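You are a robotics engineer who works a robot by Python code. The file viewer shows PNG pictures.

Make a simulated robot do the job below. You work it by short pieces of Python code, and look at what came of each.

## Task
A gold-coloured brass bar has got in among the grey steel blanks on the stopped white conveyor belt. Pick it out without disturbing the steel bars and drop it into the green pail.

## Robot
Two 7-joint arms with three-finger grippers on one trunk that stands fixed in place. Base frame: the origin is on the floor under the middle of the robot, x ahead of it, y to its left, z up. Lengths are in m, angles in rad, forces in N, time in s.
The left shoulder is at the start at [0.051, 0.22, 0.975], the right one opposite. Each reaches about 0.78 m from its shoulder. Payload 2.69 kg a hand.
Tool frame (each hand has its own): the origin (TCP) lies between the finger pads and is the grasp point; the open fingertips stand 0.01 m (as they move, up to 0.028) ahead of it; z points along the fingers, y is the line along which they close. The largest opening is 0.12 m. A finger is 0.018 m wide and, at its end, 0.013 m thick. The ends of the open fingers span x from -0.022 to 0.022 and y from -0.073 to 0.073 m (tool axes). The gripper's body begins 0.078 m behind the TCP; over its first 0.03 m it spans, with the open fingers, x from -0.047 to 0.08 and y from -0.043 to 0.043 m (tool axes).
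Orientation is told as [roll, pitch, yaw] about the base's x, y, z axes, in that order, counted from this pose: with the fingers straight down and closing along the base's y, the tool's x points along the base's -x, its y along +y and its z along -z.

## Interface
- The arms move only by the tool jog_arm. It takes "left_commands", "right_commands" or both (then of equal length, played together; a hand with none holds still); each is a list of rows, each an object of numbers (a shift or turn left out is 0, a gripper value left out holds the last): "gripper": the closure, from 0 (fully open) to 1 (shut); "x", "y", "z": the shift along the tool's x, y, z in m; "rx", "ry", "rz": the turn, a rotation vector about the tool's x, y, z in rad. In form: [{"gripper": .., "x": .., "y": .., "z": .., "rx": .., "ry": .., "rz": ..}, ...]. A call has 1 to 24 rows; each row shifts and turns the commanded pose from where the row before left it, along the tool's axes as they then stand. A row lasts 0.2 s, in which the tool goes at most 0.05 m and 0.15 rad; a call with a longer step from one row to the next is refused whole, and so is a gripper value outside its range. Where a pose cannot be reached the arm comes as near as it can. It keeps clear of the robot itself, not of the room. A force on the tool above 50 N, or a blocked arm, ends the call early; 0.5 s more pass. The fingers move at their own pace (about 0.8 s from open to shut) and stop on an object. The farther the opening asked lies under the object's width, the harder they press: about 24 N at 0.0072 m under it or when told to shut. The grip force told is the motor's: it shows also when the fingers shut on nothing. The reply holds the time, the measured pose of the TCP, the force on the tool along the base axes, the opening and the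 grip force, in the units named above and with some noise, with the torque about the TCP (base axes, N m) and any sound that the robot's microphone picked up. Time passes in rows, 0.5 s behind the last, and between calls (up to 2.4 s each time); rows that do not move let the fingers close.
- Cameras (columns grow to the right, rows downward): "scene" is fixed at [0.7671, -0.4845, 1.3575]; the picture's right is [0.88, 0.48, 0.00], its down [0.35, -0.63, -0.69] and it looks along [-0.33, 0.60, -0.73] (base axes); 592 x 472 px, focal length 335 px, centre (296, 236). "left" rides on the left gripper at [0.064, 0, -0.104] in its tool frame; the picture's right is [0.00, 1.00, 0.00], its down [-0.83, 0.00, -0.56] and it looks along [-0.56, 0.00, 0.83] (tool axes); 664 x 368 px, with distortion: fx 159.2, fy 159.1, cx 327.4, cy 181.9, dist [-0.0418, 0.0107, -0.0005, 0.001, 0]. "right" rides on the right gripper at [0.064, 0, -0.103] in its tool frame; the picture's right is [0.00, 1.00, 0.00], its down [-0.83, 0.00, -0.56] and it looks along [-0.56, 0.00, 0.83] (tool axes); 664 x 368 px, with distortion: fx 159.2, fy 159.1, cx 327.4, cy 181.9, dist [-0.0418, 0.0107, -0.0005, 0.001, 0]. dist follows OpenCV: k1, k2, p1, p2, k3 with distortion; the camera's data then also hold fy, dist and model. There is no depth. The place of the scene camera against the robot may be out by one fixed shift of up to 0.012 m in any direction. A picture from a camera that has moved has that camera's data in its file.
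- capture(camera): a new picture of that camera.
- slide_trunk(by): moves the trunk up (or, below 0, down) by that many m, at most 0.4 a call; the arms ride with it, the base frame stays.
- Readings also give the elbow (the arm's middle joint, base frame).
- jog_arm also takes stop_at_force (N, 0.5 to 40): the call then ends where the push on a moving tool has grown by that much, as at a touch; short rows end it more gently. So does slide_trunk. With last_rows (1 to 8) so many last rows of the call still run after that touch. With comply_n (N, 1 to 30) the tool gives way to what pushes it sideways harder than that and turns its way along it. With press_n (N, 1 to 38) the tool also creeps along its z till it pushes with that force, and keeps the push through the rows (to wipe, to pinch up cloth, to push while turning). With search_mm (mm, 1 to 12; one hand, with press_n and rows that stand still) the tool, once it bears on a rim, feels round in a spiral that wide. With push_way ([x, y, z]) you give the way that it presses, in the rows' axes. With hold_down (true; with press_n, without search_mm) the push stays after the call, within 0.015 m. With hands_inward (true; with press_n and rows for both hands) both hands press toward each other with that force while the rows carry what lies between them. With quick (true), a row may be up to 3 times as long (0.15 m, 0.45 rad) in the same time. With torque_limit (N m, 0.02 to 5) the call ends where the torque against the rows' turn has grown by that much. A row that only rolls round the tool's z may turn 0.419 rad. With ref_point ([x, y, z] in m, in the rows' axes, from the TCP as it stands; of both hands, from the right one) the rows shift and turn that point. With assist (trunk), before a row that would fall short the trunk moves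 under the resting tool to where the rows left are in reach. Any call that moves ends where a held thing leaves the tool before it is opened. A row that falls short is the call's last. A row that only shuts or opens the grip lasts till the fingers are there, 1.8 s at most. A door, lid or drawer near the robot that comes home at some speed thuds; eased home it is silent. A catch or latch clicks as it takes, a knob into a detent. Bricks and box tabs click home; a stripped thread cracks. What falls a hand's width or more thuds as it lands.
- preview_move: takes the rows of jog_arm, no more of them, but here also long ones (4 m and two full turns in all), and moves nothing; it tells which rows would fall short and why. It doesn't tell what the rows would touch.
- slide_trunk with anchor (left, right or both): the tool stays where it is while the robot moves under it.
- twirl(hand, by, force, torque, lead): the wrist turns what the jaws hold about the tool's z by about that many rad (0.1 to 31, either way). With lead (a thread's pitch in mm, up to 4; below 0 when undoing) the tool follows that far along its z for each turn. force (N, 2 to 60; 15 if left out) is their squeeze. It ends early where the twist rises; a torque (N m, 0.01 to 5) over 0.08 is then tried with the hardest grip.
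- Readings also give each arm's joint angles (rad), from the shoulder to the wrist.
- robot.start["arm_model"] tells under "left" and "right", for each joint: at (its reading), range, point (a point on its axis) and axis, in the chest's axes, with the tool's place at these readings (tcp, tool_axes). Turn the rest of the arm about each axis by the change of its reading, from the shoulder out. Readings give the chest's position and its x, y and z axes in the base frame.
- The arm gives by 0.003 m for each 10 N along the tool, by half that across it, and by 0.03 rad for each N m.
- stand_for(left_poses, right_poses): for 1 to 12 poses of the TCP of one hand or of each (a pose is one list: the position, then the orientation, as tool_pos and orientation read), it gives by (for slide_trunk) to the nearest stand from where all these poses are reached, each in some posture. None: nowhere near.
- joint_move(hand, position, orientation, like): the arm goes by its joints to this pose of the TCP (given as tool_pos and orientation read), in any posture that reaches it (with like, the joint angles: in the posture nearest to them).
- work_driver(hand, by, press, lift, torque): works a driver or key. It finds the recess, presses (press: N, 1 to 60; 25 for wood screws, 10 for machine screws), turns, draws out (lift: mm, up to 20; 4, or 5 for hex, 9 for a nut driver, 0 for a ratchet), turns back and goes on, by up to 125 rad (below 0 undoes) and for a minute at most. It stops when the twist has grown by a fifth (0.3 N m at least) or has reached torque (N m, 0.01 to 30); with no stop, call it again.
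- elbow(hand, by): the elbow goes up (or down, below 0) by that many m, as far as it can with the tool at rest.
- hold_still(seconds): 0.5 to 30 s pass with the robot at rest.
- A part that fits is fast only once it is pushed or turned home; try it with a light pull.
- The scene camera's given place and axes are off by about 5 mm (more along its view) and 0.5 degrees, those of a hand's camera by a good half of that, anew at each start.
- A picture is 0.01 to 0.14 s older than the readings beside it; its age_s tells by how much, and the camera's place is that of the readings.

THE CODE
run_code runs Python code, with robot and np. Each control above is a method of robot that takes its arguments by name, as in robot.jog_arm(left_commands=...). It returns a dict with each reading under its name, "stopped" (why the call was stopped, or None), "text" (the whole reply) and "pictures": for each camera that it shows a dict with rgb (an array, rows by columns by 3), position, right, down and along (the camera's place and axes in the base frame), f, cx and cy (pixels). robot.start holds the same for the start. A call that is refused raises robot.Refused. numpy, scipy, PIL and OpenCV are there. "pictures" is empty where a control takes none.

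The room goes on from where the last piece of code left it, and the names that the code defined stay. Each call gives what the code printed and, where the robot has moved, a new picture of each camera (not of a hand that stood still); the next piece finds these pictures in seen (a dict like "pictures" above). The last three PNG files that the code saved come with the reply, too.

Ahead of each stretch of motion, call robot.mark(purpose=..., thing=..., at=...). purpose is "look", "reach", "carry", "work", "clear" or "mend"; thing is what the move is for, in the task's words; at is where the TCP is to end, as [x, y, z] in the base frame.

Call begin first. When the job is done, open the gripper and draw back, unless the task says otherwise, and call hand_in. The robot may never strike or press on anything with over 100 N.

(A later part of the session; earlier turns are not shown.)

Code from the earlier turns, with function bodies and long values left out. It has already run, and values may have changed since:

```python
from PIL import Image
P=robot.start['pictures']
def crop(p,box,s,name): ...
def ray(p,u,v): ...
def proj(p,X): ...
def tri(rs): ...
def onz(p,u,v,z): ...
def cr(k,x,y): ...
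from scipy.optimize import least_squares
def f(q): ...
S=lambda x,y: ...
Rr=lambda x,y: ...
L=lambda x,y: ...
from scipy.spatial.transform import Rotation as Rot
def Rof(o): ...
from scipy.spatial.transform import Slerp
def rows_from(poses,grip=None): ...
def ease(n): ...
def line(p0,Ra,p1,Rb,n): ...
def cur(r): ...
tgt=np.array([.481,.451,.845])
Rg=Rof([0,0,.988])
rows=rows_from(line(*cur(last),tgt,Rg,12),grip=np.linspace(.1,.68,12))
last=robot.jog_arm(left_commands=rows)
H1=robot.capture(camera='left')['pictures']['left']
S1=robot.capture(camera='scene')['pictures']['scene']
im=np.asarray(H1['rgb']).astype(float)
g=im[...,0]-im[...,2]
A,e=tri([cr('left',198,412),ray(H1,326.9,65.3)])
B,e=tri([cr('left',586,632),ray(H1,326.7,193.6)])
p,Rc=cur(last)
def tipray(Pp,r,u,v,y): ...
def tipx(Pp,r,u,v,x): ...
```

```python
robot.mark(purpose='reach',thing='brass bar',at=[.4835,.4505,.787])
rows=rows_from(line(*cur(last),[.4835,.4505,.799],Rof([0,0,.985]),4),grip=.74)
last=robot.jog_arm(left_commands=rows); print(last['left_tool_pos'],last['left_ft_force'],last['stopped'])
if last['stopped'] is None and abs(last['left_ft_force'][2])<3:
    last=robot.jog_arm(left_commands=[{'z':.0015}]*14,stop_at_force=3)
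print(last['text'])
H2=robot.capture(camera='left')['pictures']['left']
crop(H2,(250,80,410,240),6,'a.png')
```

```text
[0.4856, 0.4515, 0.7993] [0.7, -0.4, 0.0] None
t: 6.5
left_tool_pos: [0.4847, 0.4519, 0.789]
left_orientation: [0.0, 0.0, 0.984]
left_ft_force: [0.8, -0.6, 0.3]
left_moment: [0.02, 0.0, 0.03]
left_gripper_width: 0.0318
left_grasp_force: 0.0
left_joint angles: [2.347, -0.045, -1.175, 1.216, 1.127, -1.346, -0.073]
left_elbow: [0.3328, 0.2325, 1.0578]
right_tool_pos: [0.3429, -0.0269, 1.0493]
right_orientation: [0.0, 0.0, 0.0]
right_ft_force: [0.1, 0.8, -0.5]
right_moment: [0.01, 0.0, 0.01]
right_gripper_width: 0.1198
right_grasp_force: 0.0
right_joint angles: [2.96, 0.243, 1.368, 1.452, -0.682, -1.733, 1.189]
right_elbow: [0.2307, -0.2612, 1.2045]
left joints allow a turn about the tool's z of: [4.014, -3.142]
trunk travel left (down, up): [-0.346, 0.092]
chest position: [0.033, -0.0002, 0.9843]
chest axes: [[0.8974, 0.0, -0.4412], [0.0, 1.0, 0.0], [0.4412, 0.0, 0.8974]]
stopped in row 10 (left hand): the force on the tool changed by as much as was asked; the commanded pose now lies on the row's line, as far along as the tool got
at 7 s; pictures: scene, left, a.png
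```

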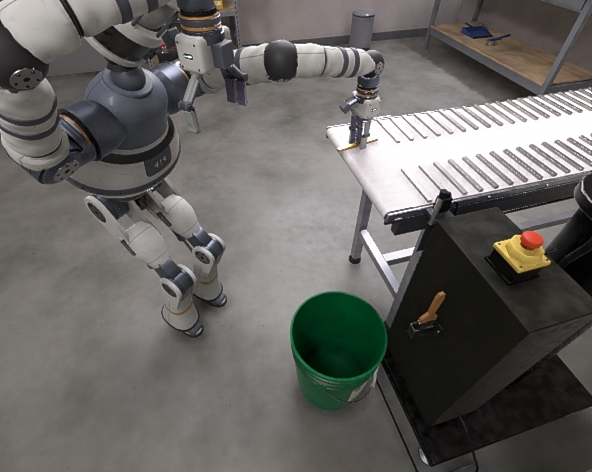

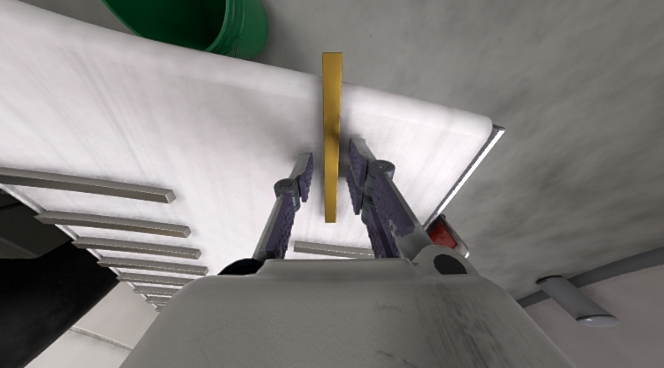

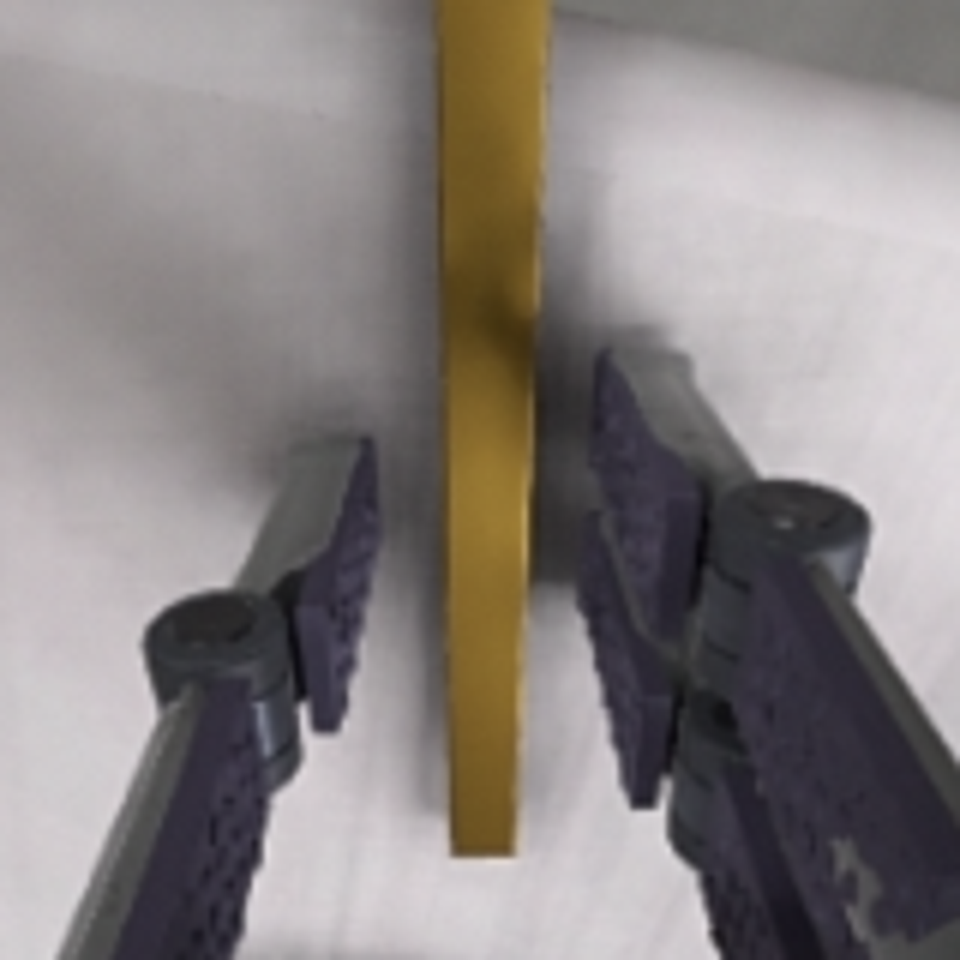

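```python
robot.mark(purpose='reach',thing='brass bar',at=list(last['left_tool_pos']))
last=robot.jog_arm(left_commands=[{'gripper':1.0}]); print(last['text'])
H3=robot.capture(camera='left')['pictures']['left']
crop(H3,(250,80,410,240),6,'a.png')
```

```text
t: 7.5
left_tool_pos: [0.4847, 0.4518, 0.789]
left_orientation: [0.0, 0.0, 0.984]
left_ft_force: [0.8, 0.4, 0.3]
left_mean force: [0.04, -0.06, 0.23]
left_moment: [-0.03, -0.03, -0.01]
left_gripper_width: 0.0129
left_grasp_force: 24.0
left_joint angles: [2.349, -0.045, -1.175, 1.216, 1.127, -1.346, -0.073]
left_elbow: [0.3328, 0.2325, 1.0578]
right_tool_pos: [0.343, -0.0269, 1.0493]
right_orientation: [0.0, -0.002, 0.0]
right_ft_force: [-0.4, 0.7, 0.4]
right_mean force: [0.06, 0.09, -0.08]
right_moment: [0.0, 0.0, 0.03]
right_gripper_width: 0.1198
right_grasp_force: 0.2
right_joint angles: [2.96, 0.243, 1.368, 1.452, -0.682, -1.733, 1.189]
right_elbow: [0.2307, -0.2612, 1.2045]
left joints allow a turn about the tool's z of: [4.014, -3.142]
trunk travel left (down, up): [-0.346, 0.092]
chest position: [0.033, -0.0002, 0.9843]
chest axes: [[0.8974, 0.0, -0.4412], [0.0, 1.0, 0.0], [0.4412, 0.0, 0.8974]]
at 8 s; pictures: scene, left, a.png
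```

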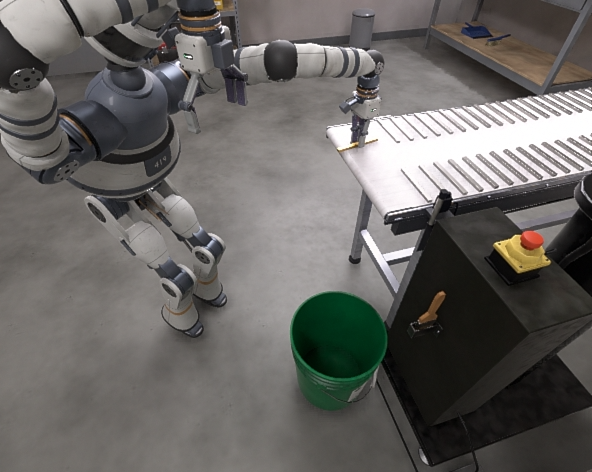

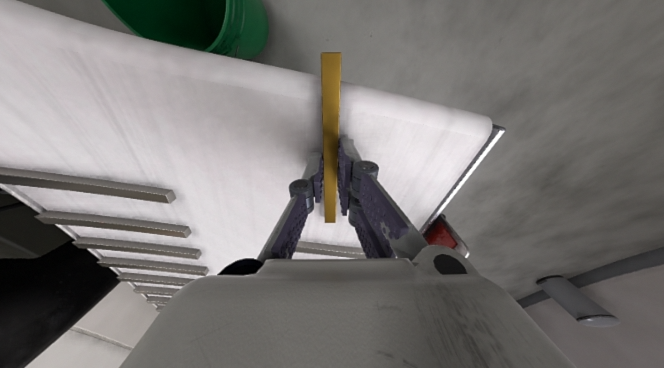

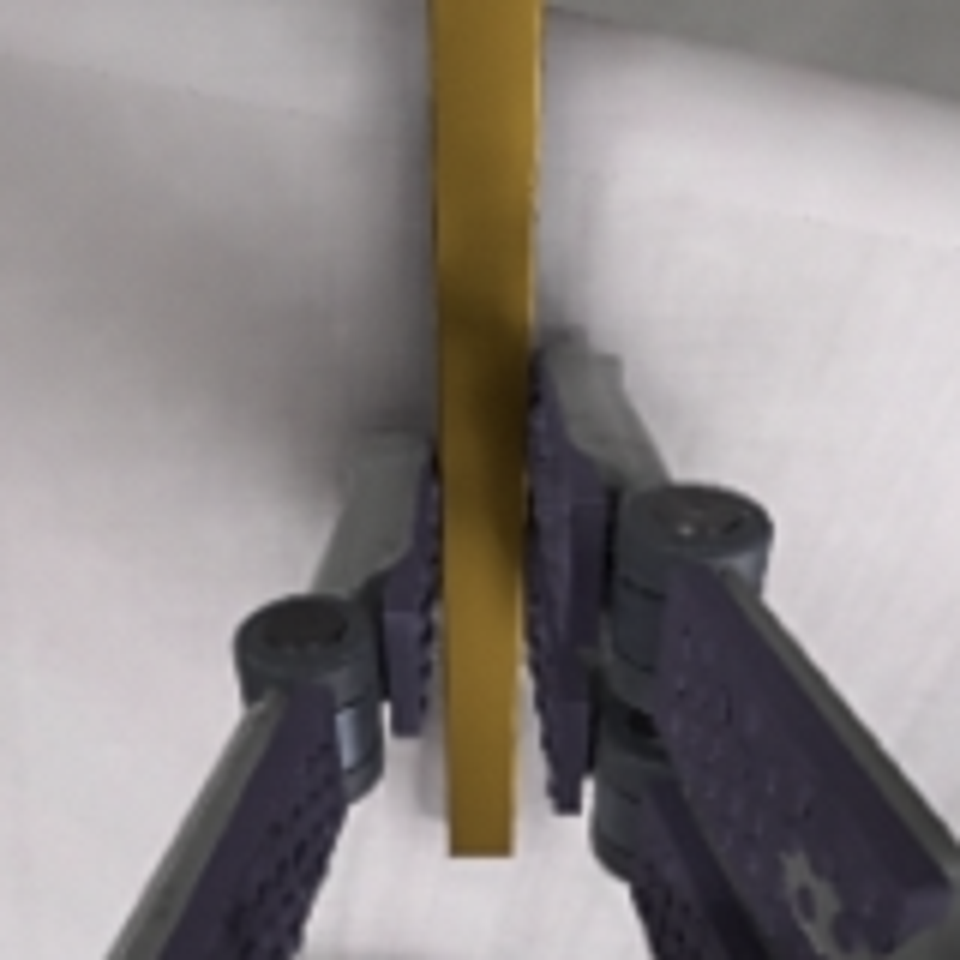

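```python
from scipy.interpolate import CubicSpline, PchipInterpolator
print('belt edge',[onz(H1,u,v,.745) for u,v in [(446,113),(330,82),(170,48)]])
print('bar top',tri([ray(H1,326.7,193.8),ray(H2,330.1,222.3)]),tri([cr('left',586,632),ray(H2,330.1,222.3)]),tri([cr('left',198,412),ray(H2,331.5,52)]))
p0,Rs=cur(last)
def Rend(tilt,yaw=1.2):
    ax=np.array([np.cos(yaw),np.sin(yaw),0])
    return Rot.from_rotvec(-tilt*ax).as_matrix()@Rof([0,0,yaw])
def carry(pe,Re,n=21,pst=None):
    pst=p0+[0,0,.045] if pst is None else pst
    W=np.array([pst,[.482,.39,.852],[.485,.27,.84],[.51,.14,.76],[.56,.065,.63],pe])
    d=np.r_[0,np.cumsum(np.linalg.norm(np.diff(W,axis=0),axis=1))];d/=d[-1]
    cs=CubicSpline(d,W,bc_type='natural'); sl=Slerp([0,1],Rot.from_matrix([Rs,Re]))
    out=[]
    for s in ease(n):
        u=np.clip((s-.15)/.85,0,1);u=u*u*(3-2*u)
        out.append((cs(s),sl(u).as_matrix()))
    return out
for pe,t in [([.60,.035,.52],.75),([.60,.035,.52],.85),([.595,.035,.55],.7),([.595,.035,.55],.8),([.59,.035,.58],.7)]:
    Re=Rend(t); poses=[(p0,Rs)]+carry(np.array(pe),Re)
    print(pe,t,Re[:,2],robot.preview_move(left_commands=rows_from(poses))['text'])
```

```text
belt edge [array([0.3451, 0.5042, 0.745 ]), array([0.446 , 0.4003, 0.745 ]), array([0.564 , 0.2846, 0.745 ])]
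bar top (array([0.5236, 0.5123, 0.7687]), [0.0009, 0.0009]) (array([0.5229, 0.5135, 0.7672]), [0.0008, 0.0008]) (array([0.4391, 0.3878, 0.7686]), [0.0008, 0.0008])
[0.6, 0.035, 0.52] 0.75 [ 0.6353 -0.247  -0.7317] every row is in reach
[0.6, 0.035, 0.52] 0.85 [ 0.7002 -0.2722 -0.66  ] every row is in reach
[0.595, 0.035, 0.55] 0.7 [ 0.6004 -0.2334 -0.7648] every row is in reach
[0.595, 0.035, 0.55] 0.8 [ 0.6686 -0.2599 -0.6967] every row is in reach
[0.59, 0.035, 0.58] 0.7 [ 0.6004 -0.2334 -0.7648] every row is in reach
at 8 s; pictures: scene
```

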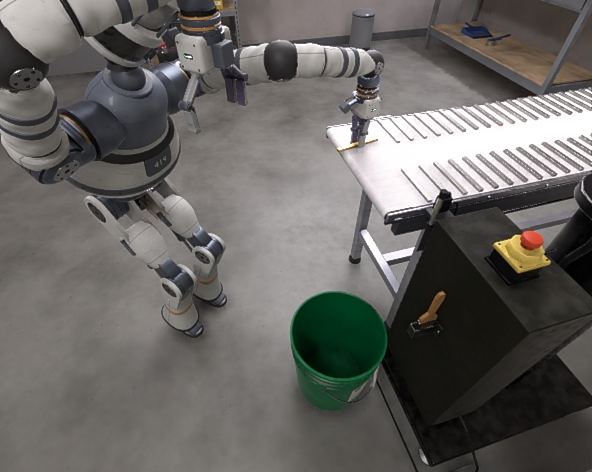

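```python
robot.mark(purpose='carry',thing='brass bar',at=(p0+[0,0,.045]).tolist())
last=robot.jog_arm(left_commands=rows_from(line(p0,Rs,p0+[0,0,.045],Rs,4))); print(last['text'])
H4=robot.capture(camera='left')['pictures']['left']
crop(H4,(230,40,430,240),5,'a.png')
p1,R1=cur(last)
for pe,t in [([.60,.035,.52],.65),([.60,.035,.50],.7),([.60,.035,.48],.75),([.60,.035,.46],.8),([.60,.035,.44],.8)]:
    poses=carry(np.array(pe),Rend(t),n=24,pst=p1)
    try: print(pe,t,robot.preview_move(left_commands=rows_from(poses))['text'])
    except Exception as e: print(e)
for p,R in poses:
    pts=[p+R@np.array(q) for q in [(.08,0,.03),(-.08,0,.03),(-.05,-.045,-.08),(.08,-.045,-.08)]]
    print(p,round(min(np.hypot(max(0,(.845-q[0]-q[1])/1.414),max(0,q[2]-.77)) for q in pts),3))
print(max(np.linalg.norm([r['x'],r['y'],r['z']]) for r in rows_from(poses)),max(np.linalg.norm([r['rx'],r['ry'],r['rz']]) for r in rows_from(poses)))
```

```text
t: 8.8
left_tool_pos: [0.4851, 0.4523, 0.8319]
left_orientation: [0.0, 0.0, 0.984]
left_ft_force: [-0.1, -0.5, -2.3]
left_moment: [0.01, 0.02, 0.05]
left_gripper_width: 0.0129
left_grasp_force: 24.4
left_joint angles: [2.424, -0.035, -1.203, 1.171, 1.065, -1.424, -0.042]
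left_elbow: [0.3238, 0.2351, 1.0801]
right_tool_pos: [0.3431, -0.0267, 1.0492]
right_orientation: [0.0, 0.0, 0.0]
right_ft_force: [-0.4, -0.2, 0.3]
right_moment: [-0.01, 0.0, -0.01]
right_gripper_width: 0.1198
right_grasp_force: 0.0
right_joint angles: [2.96, 0.243, 1.368, 1.452, -0.682, -1.733, 1.189]
right_elbow: [0.2307, -0.2612, 1.2045]
left joints allow a turn about the tool's z of: [3.84, -3.142]
trunk travel left (down, up): [-0.346, 0.092]
chest position: [0.0331, -0.0001, 0.9843]
chest axes: [[0.8974, -0.0001, -0.4413], [0.0, 1.0, -0.0002], [0.4413, 0.0001, 0.8974]]
[0.6, 0.035, 0.52] 0.65 every row is in reach
[0.6, 0.035, 0.5] 0.7 every row is in reach
[0.6, 0.035, 0.48] 0.75 every row is in reach
[0.6, 0.035, 0.46] 0.8 every row is in reach
[0.6, 0.035, 0.44] 0.8 left hand would fall short: row 24 (row 24: the arm is stretched; short by 0.005 m and 0.0 rad; the last pose is in reach with the trunk moved by -0.1 m; with assist the robot looks for a place from which the rows are in reach)
[0.4851 0.4523 0.8319] 0.032
[0.4849 0.4495 0.833 ] 0.033
[0.4844 0.4412 0.8362] 0.036
[0.4836 0.4274 0.8414] 0.041
[0.4827 0.4083 0.8476] 0.048
[0.4818 0.3838 0.853 ] 0.053
[0.4816 0.354  0.8551] 0.055
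[0.4822 0.3197 0.8523] 0.052
[0.4841 0.282  0.8438] 0.044
[0.4875 0.2429 0.8297] 0.03
[0.493  0.2042 0.8101] 0.028
[0.5009 0.1678 0.7851] 0.045
[0.5119 0.1354 0.7552] 0.06
[0.5257 0.1085 0.7211] 0.069
[0.5405 0.087  0.6844] 0.073
[0.5545 0.0707 0.6466] 0.074
[0.5662 0.0589 0.6091] 0.074
[0.5753 0.0509 0.5734] 0.073
[0.5825 0.0454 0.5404] 0.072
[0.588  0.0417 0.5111] 0.07
[0.5924 0.0391 0.4862] 0.069
[0.5957 0.0372 0.4663] 0.068
[0.5981 0.036  0.4518] 0.067
[0.5995 0.0352 0.443 ] 0.067
[0.6   0.035 0.44 ] 0.067
0.04556015951448391 0.09412643345939317
at 9 s; pictures: scene, left, a.png
```

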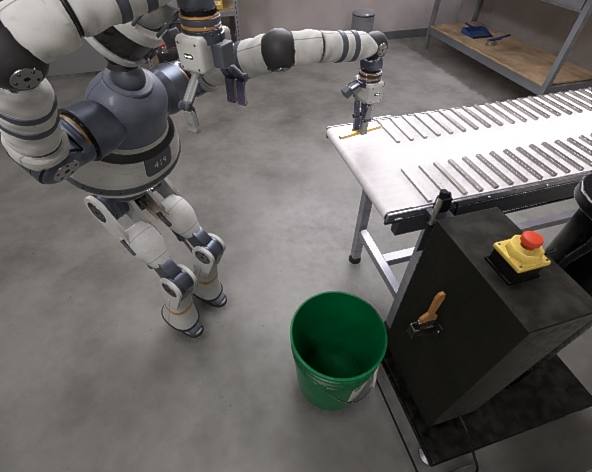

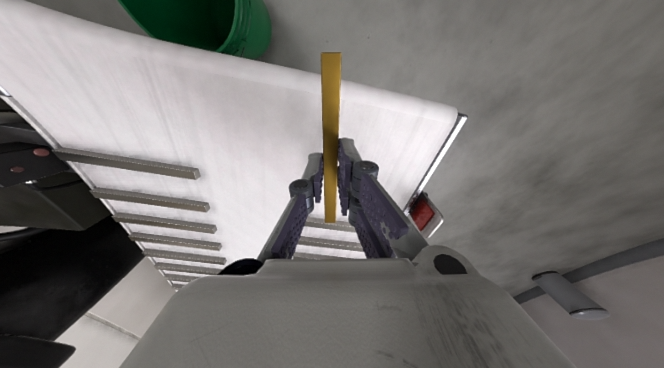

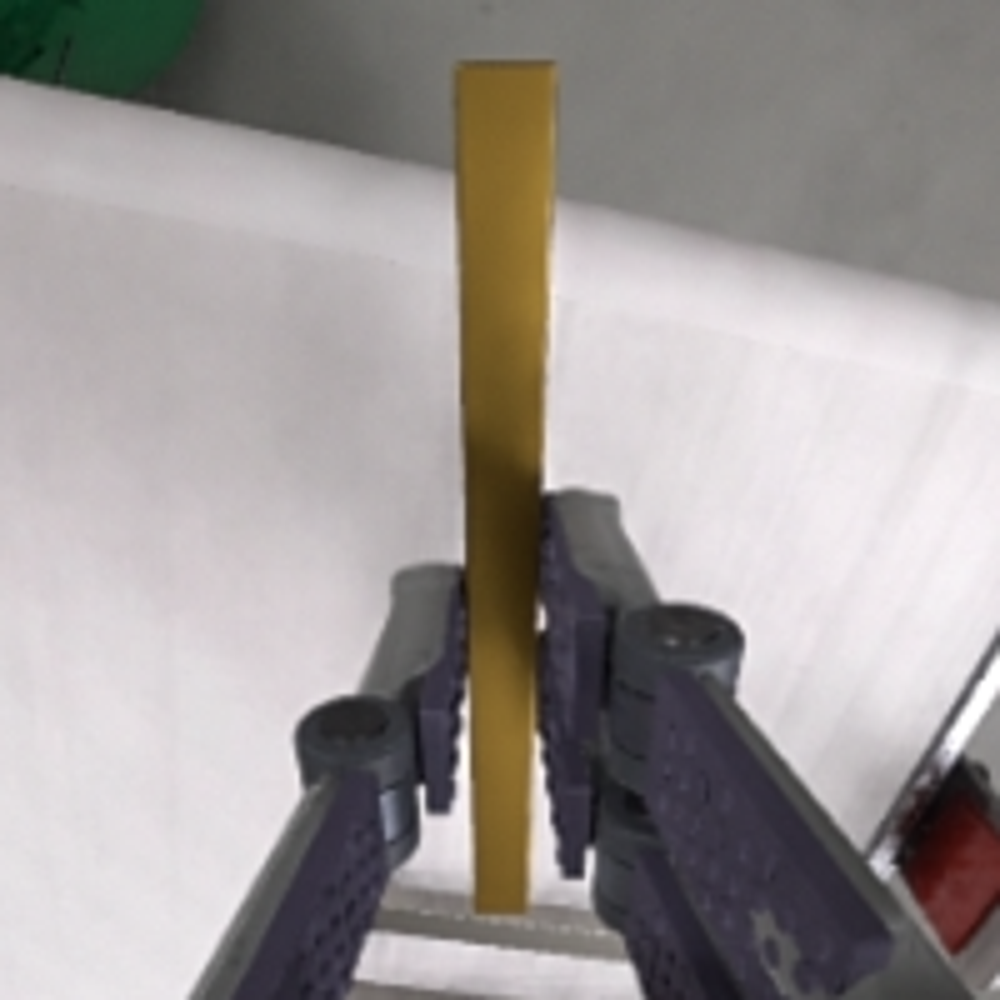

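```python
def carry(pe,Re,n,pst):
    W=np.array([pst,[.478,.39,.855],[.472,.26,.85],[.492,.125,.765],[.55,.06,.625],pe])
    d=np.r_[0,np.cumsum(np.linalg.norm(np.diff(W,axis=0),axis=1))];d/=d[-1]
    cs=CubicSpline(d,W,bc_type='natural'); sl=Slerp([0,1],Rot.from_matrix([R1,Re]))
    out=[]
    for s in ease(n):
        u=np.clip((s-.12)/.88,0,1);u=u*u*(3-2*u)
        out.append((cs(s),sl(u).as_matrix()))
    return out
pe=np.array([.605,.033,.49])
rows=rows_from(carry(pe,Rend(.73),24,p1))
pv=robot.preview_move(left_commands=rows)['text'];print(pv)
if pv.startswith('every row'):
    robot.mark(purpose='carry',thing='brass bar to the green pail',at=pe.tolist())
    last=robot.jog_arm(left_commands=rows); print(last['text'])
    RC=robot.capture(camera='right')['pictures']['right']
    crop(RC,(280,100,390,210),8,'c.png')
```

```text
every row is in reach
t: 16.1
left_tool_pos: [0.6035, 0.0327, 0.4912]
left_orientation: [-0.729, 0.003, 1.2]
left_ft_force: [0.2, -0.3, -2.1]
left_moment: [-0.01, 0.01, -0.01]
left_gripper_width: 0.0129
left_grasp_force: 24.3
left_joint angles: [1.477, 0.099, 1.288, 0.757, -2.562, -0.386, 2.669]
left_elbow: [0.2964, 0.2213, 0.8107]
right_tool_pos: [0.343, -0.0269, 1.0493]
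right_orientation: [0.0, -0.002, 0.0]
right_ft_force: [-0.4, 0.2, 0.3]
right_moment: [0.0, 0.02, -0.02]
right_gripper_width: 0.1198
right_grasp_force: 0.1
right_joint angles: [2.96, 0.243, 1.368, 1.452, -0.684, -1.733, 1.189]
right_elbow: [0.2307, -0.2612, 1.2045]
left joints allow a turn about the tool's z of: [6.283, -1.222]
trunk travel left (down, up): [-0.346, 0.092]
chest position: [0.0331, -0.0002, 0.9843]
chest axes: [[0.8973, 0.0, -0.4414], [0.0, 1.0, 0.0], [0.4414, 0.0, 0.8973]]
at 16 s; pictures: scene, left, c.png
```

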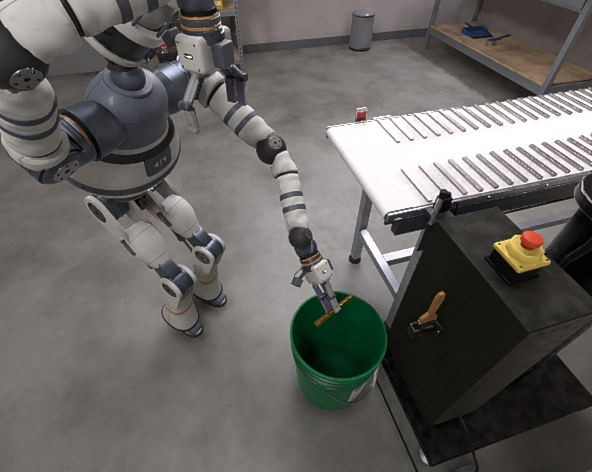

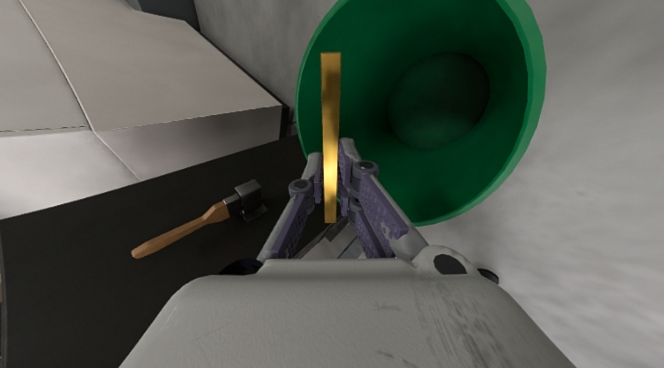

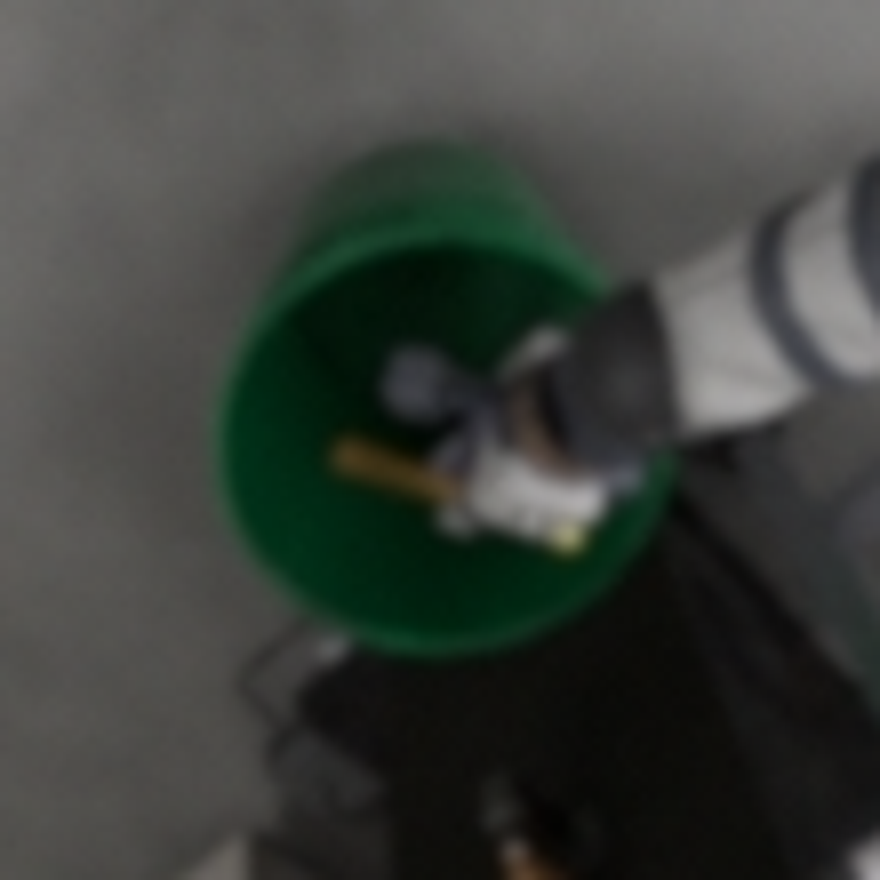

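```python
H5=seen['left']
pts=np.array([onz(H5,u,v,.381) for u,v in [(297,100),(546,75),(430,224),(500,185),(320,25),(534,10)]])
r=least_squares(lambda q:np.linalg.norm(pts[:,:2]-q[:2],axis=1)-q[2],[.64,.02,.15]);p,Rc=cur(last);bar=p+Rc[:,2]*.025
print(r.x,np.abs(r.fun).max(),bar)
if np.linalg.norm(bar[:2]-r.x[:2])<.035:
    robot.mark(purpose='clear',thing='brass bar into the green pail',at=p.tolist())
    last=robot.jog_arm(left_commands=[{'gripper':0.0}]); print(last['text'])
    H6=robot.capture(camera='left')['pictures']['left']
    crop(H6,(350,20,530,190),5,'a.png')
```

```text
[0.6324 0.0177 0.1407] 0.0005694345121639854 [0.619  0.0266 0.4726]
t: 17.5
left_tool_pos: [0.6047, 0.0335, 0.492]
left_orientation: [-0.731, 0.001, 1.2]
left_ft_force: [-0.8, 0.1, -0.3]
left_mean force: [0.13, -0.04, -0.61]
left_moment: [0.0, 0.02, 0.03]
left_gripper_width: 0.12
left_grasp_force: 0.1
left_joint angles: [1.471, 0.098, 1.292, 0.756, -2.58, -0.387, 2.677]
left_elbow: [0.2952, 0.2211, 0.8108]
right_tool_pos: [0.343, -0.0269, 1.0493]
right_orientation: [0.0, 0.0, 0.0]
right_ft_force: [0.0, -0.2, -0.5]
right_mean force: [-0.07, 0.06, 0.02]
right_moment: [-0.04, 0.01, -0.03]
right_gripper_width: 0.1198
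right_grasp_force: 0.0
right_joint angles: [2.96, 0.243, 1.368, 1.452, -0.684, -1.733, 1.189]
right_elbow: [0.2307, -0.2612, 1.2045]
left joints allow a turn about the tool's z of: [6.283, -1.222]
trunk travel left (down, up): [-0.346, 0.092]
chest position: [0.0331, -0.0002, 0.9843]
chest axes: [[0.8974, 0.0, -0.4413], [0.0, 1.0, 0.0], [0.4413, 0.0, 0.8974]]
heard: thud
at 18 s; pictures: scene, left, a.png
```

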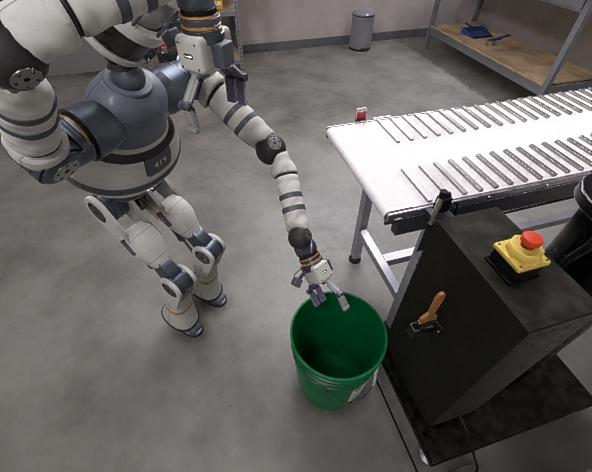

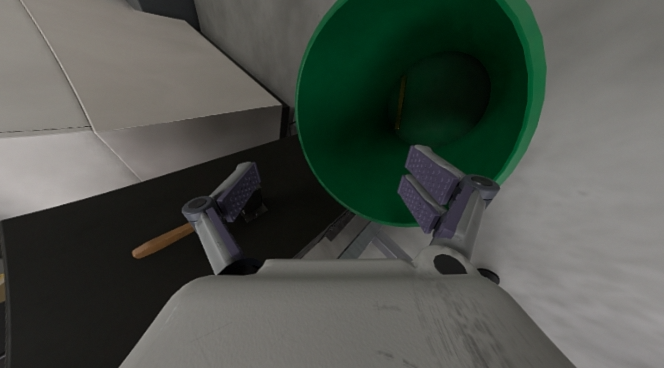

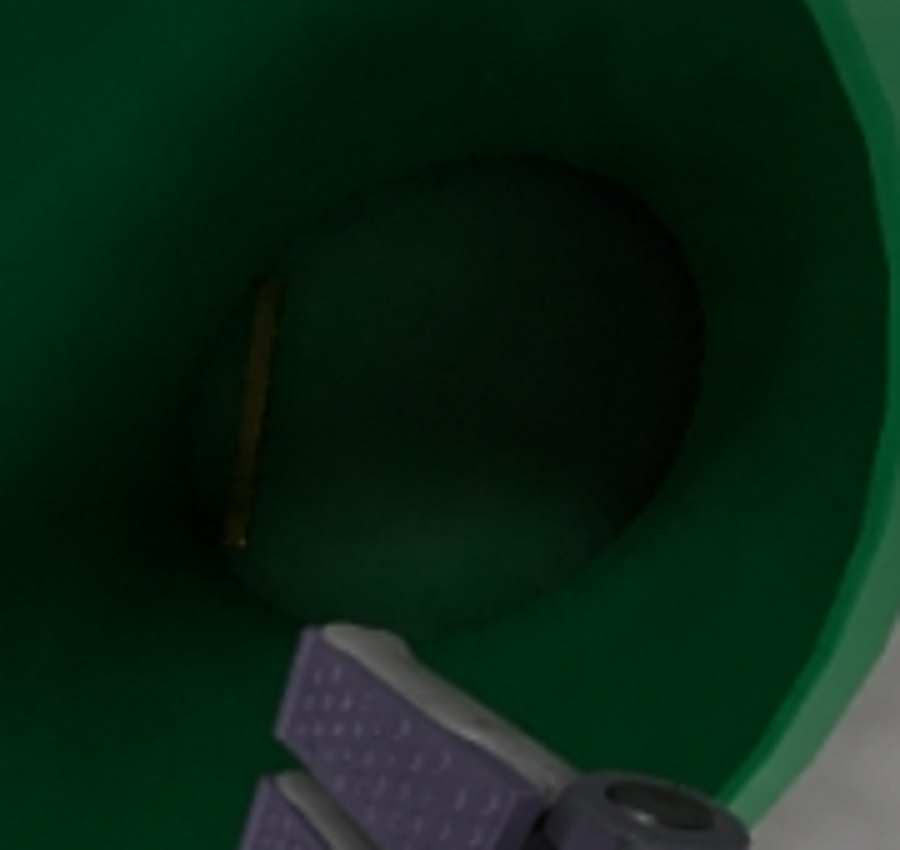

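```python
p,Rc=cur(last); pb=np.array([.52,.07,.61])
rows=rows_from(line(p,Rc,pb,Rc,6))
pv=robot.preview_move(left_commands=rows)['text'];print(pv)
if pv.startswith('every row'):
    robot.mark(purpose='clear',thing='green pail',at=pb.tolist())
    last=robot.jog_arm(left_commands=rows); print(last['text'])
S2=robot.capture(camera='scene')['pictures']['scene']
a=np.asarray(P['scene']['rgb'])[75:230,315:592];b=np.asarray(S2['rgb'])[75:230,315:592]
d=np.clip(np.abs(a.astype(int)-b.astype(int))*3,0,255)
Image.fromarray(np.vstack([a,b,d]).astype(np.uint8)).resize((831,1395),Image.BICUBIC).save('a.png')
```

```text
every row is in reach
t: 19.2
left_tool_pos: [0.5205, 0.0715, 0.6094]
left_orientation: [-0.73, 0.001, 1.198]
left_ft_force: [-0.2, 0.0, 0.0]
left_moment: [0.02, -0.02, 0.02]
left_gripper_width: 0.12
left_grasp_force: 0.1
left_joint angles: [1.532, 0.595, 1.503, 1.766, -2.745, -0.934, 2.758]
left_elbow: [0.277, 0.3599, 0.8511]
right_tool_pos: [0.343, -0.0268, 1.0493]
right_orientation: [0.0, 0.0, 0.0]
right_ft_force: [0.0, -0.7, -0.3]
right_moment: [-0.01, -0.01, 0.02]
right_gripper_width: 0.1198
right_grasp_force: 0.1
right_joint angles: [2.96, 0.243, 1.37, 1.45, -0.682, -1.733, 1.189]
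right_elbow: [0.2307, -0.2612, 1.2045]
left joints allow a turn about the tool's z of: [6.283, -0.873]
trunk travel left (down, up): [-0.346, 0.092]
chest position: [0.0331, -0.0002, 0.984]
chest axes: [[0.8971, 0.0, -0.4417], [0.0, 1.0, 0.0], [0.4417, 0.0, 0.8971]]
at 19 s; pictures: scene, left, a.png
```

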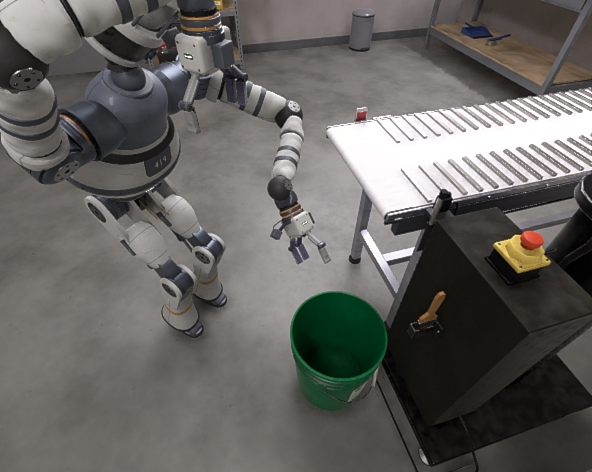

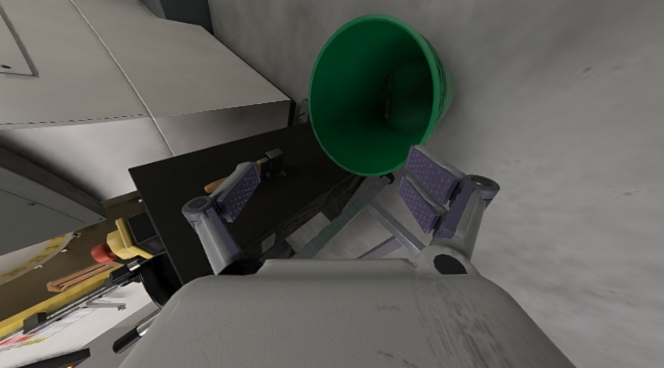

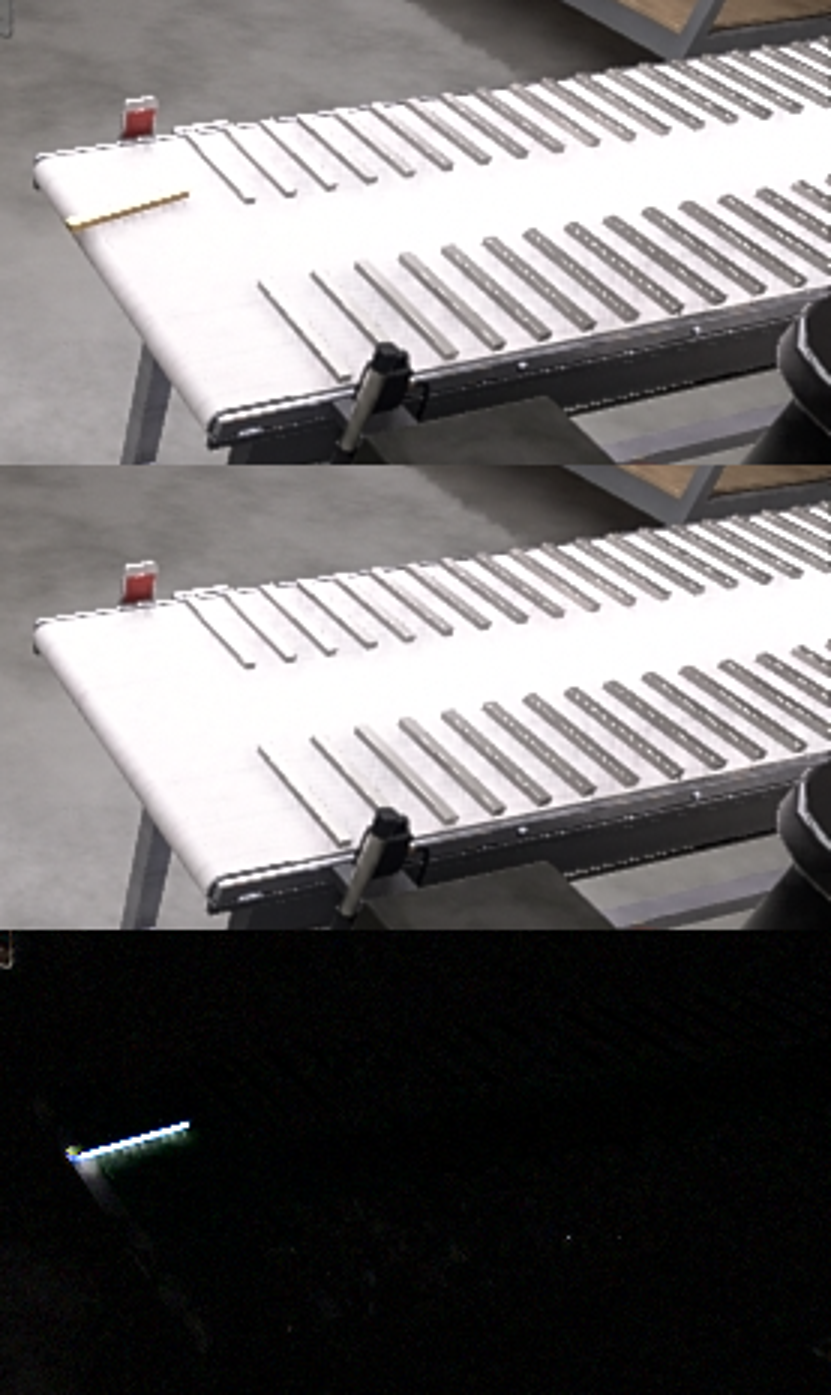

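Request:
hand_in()

```text
Handed in.
```

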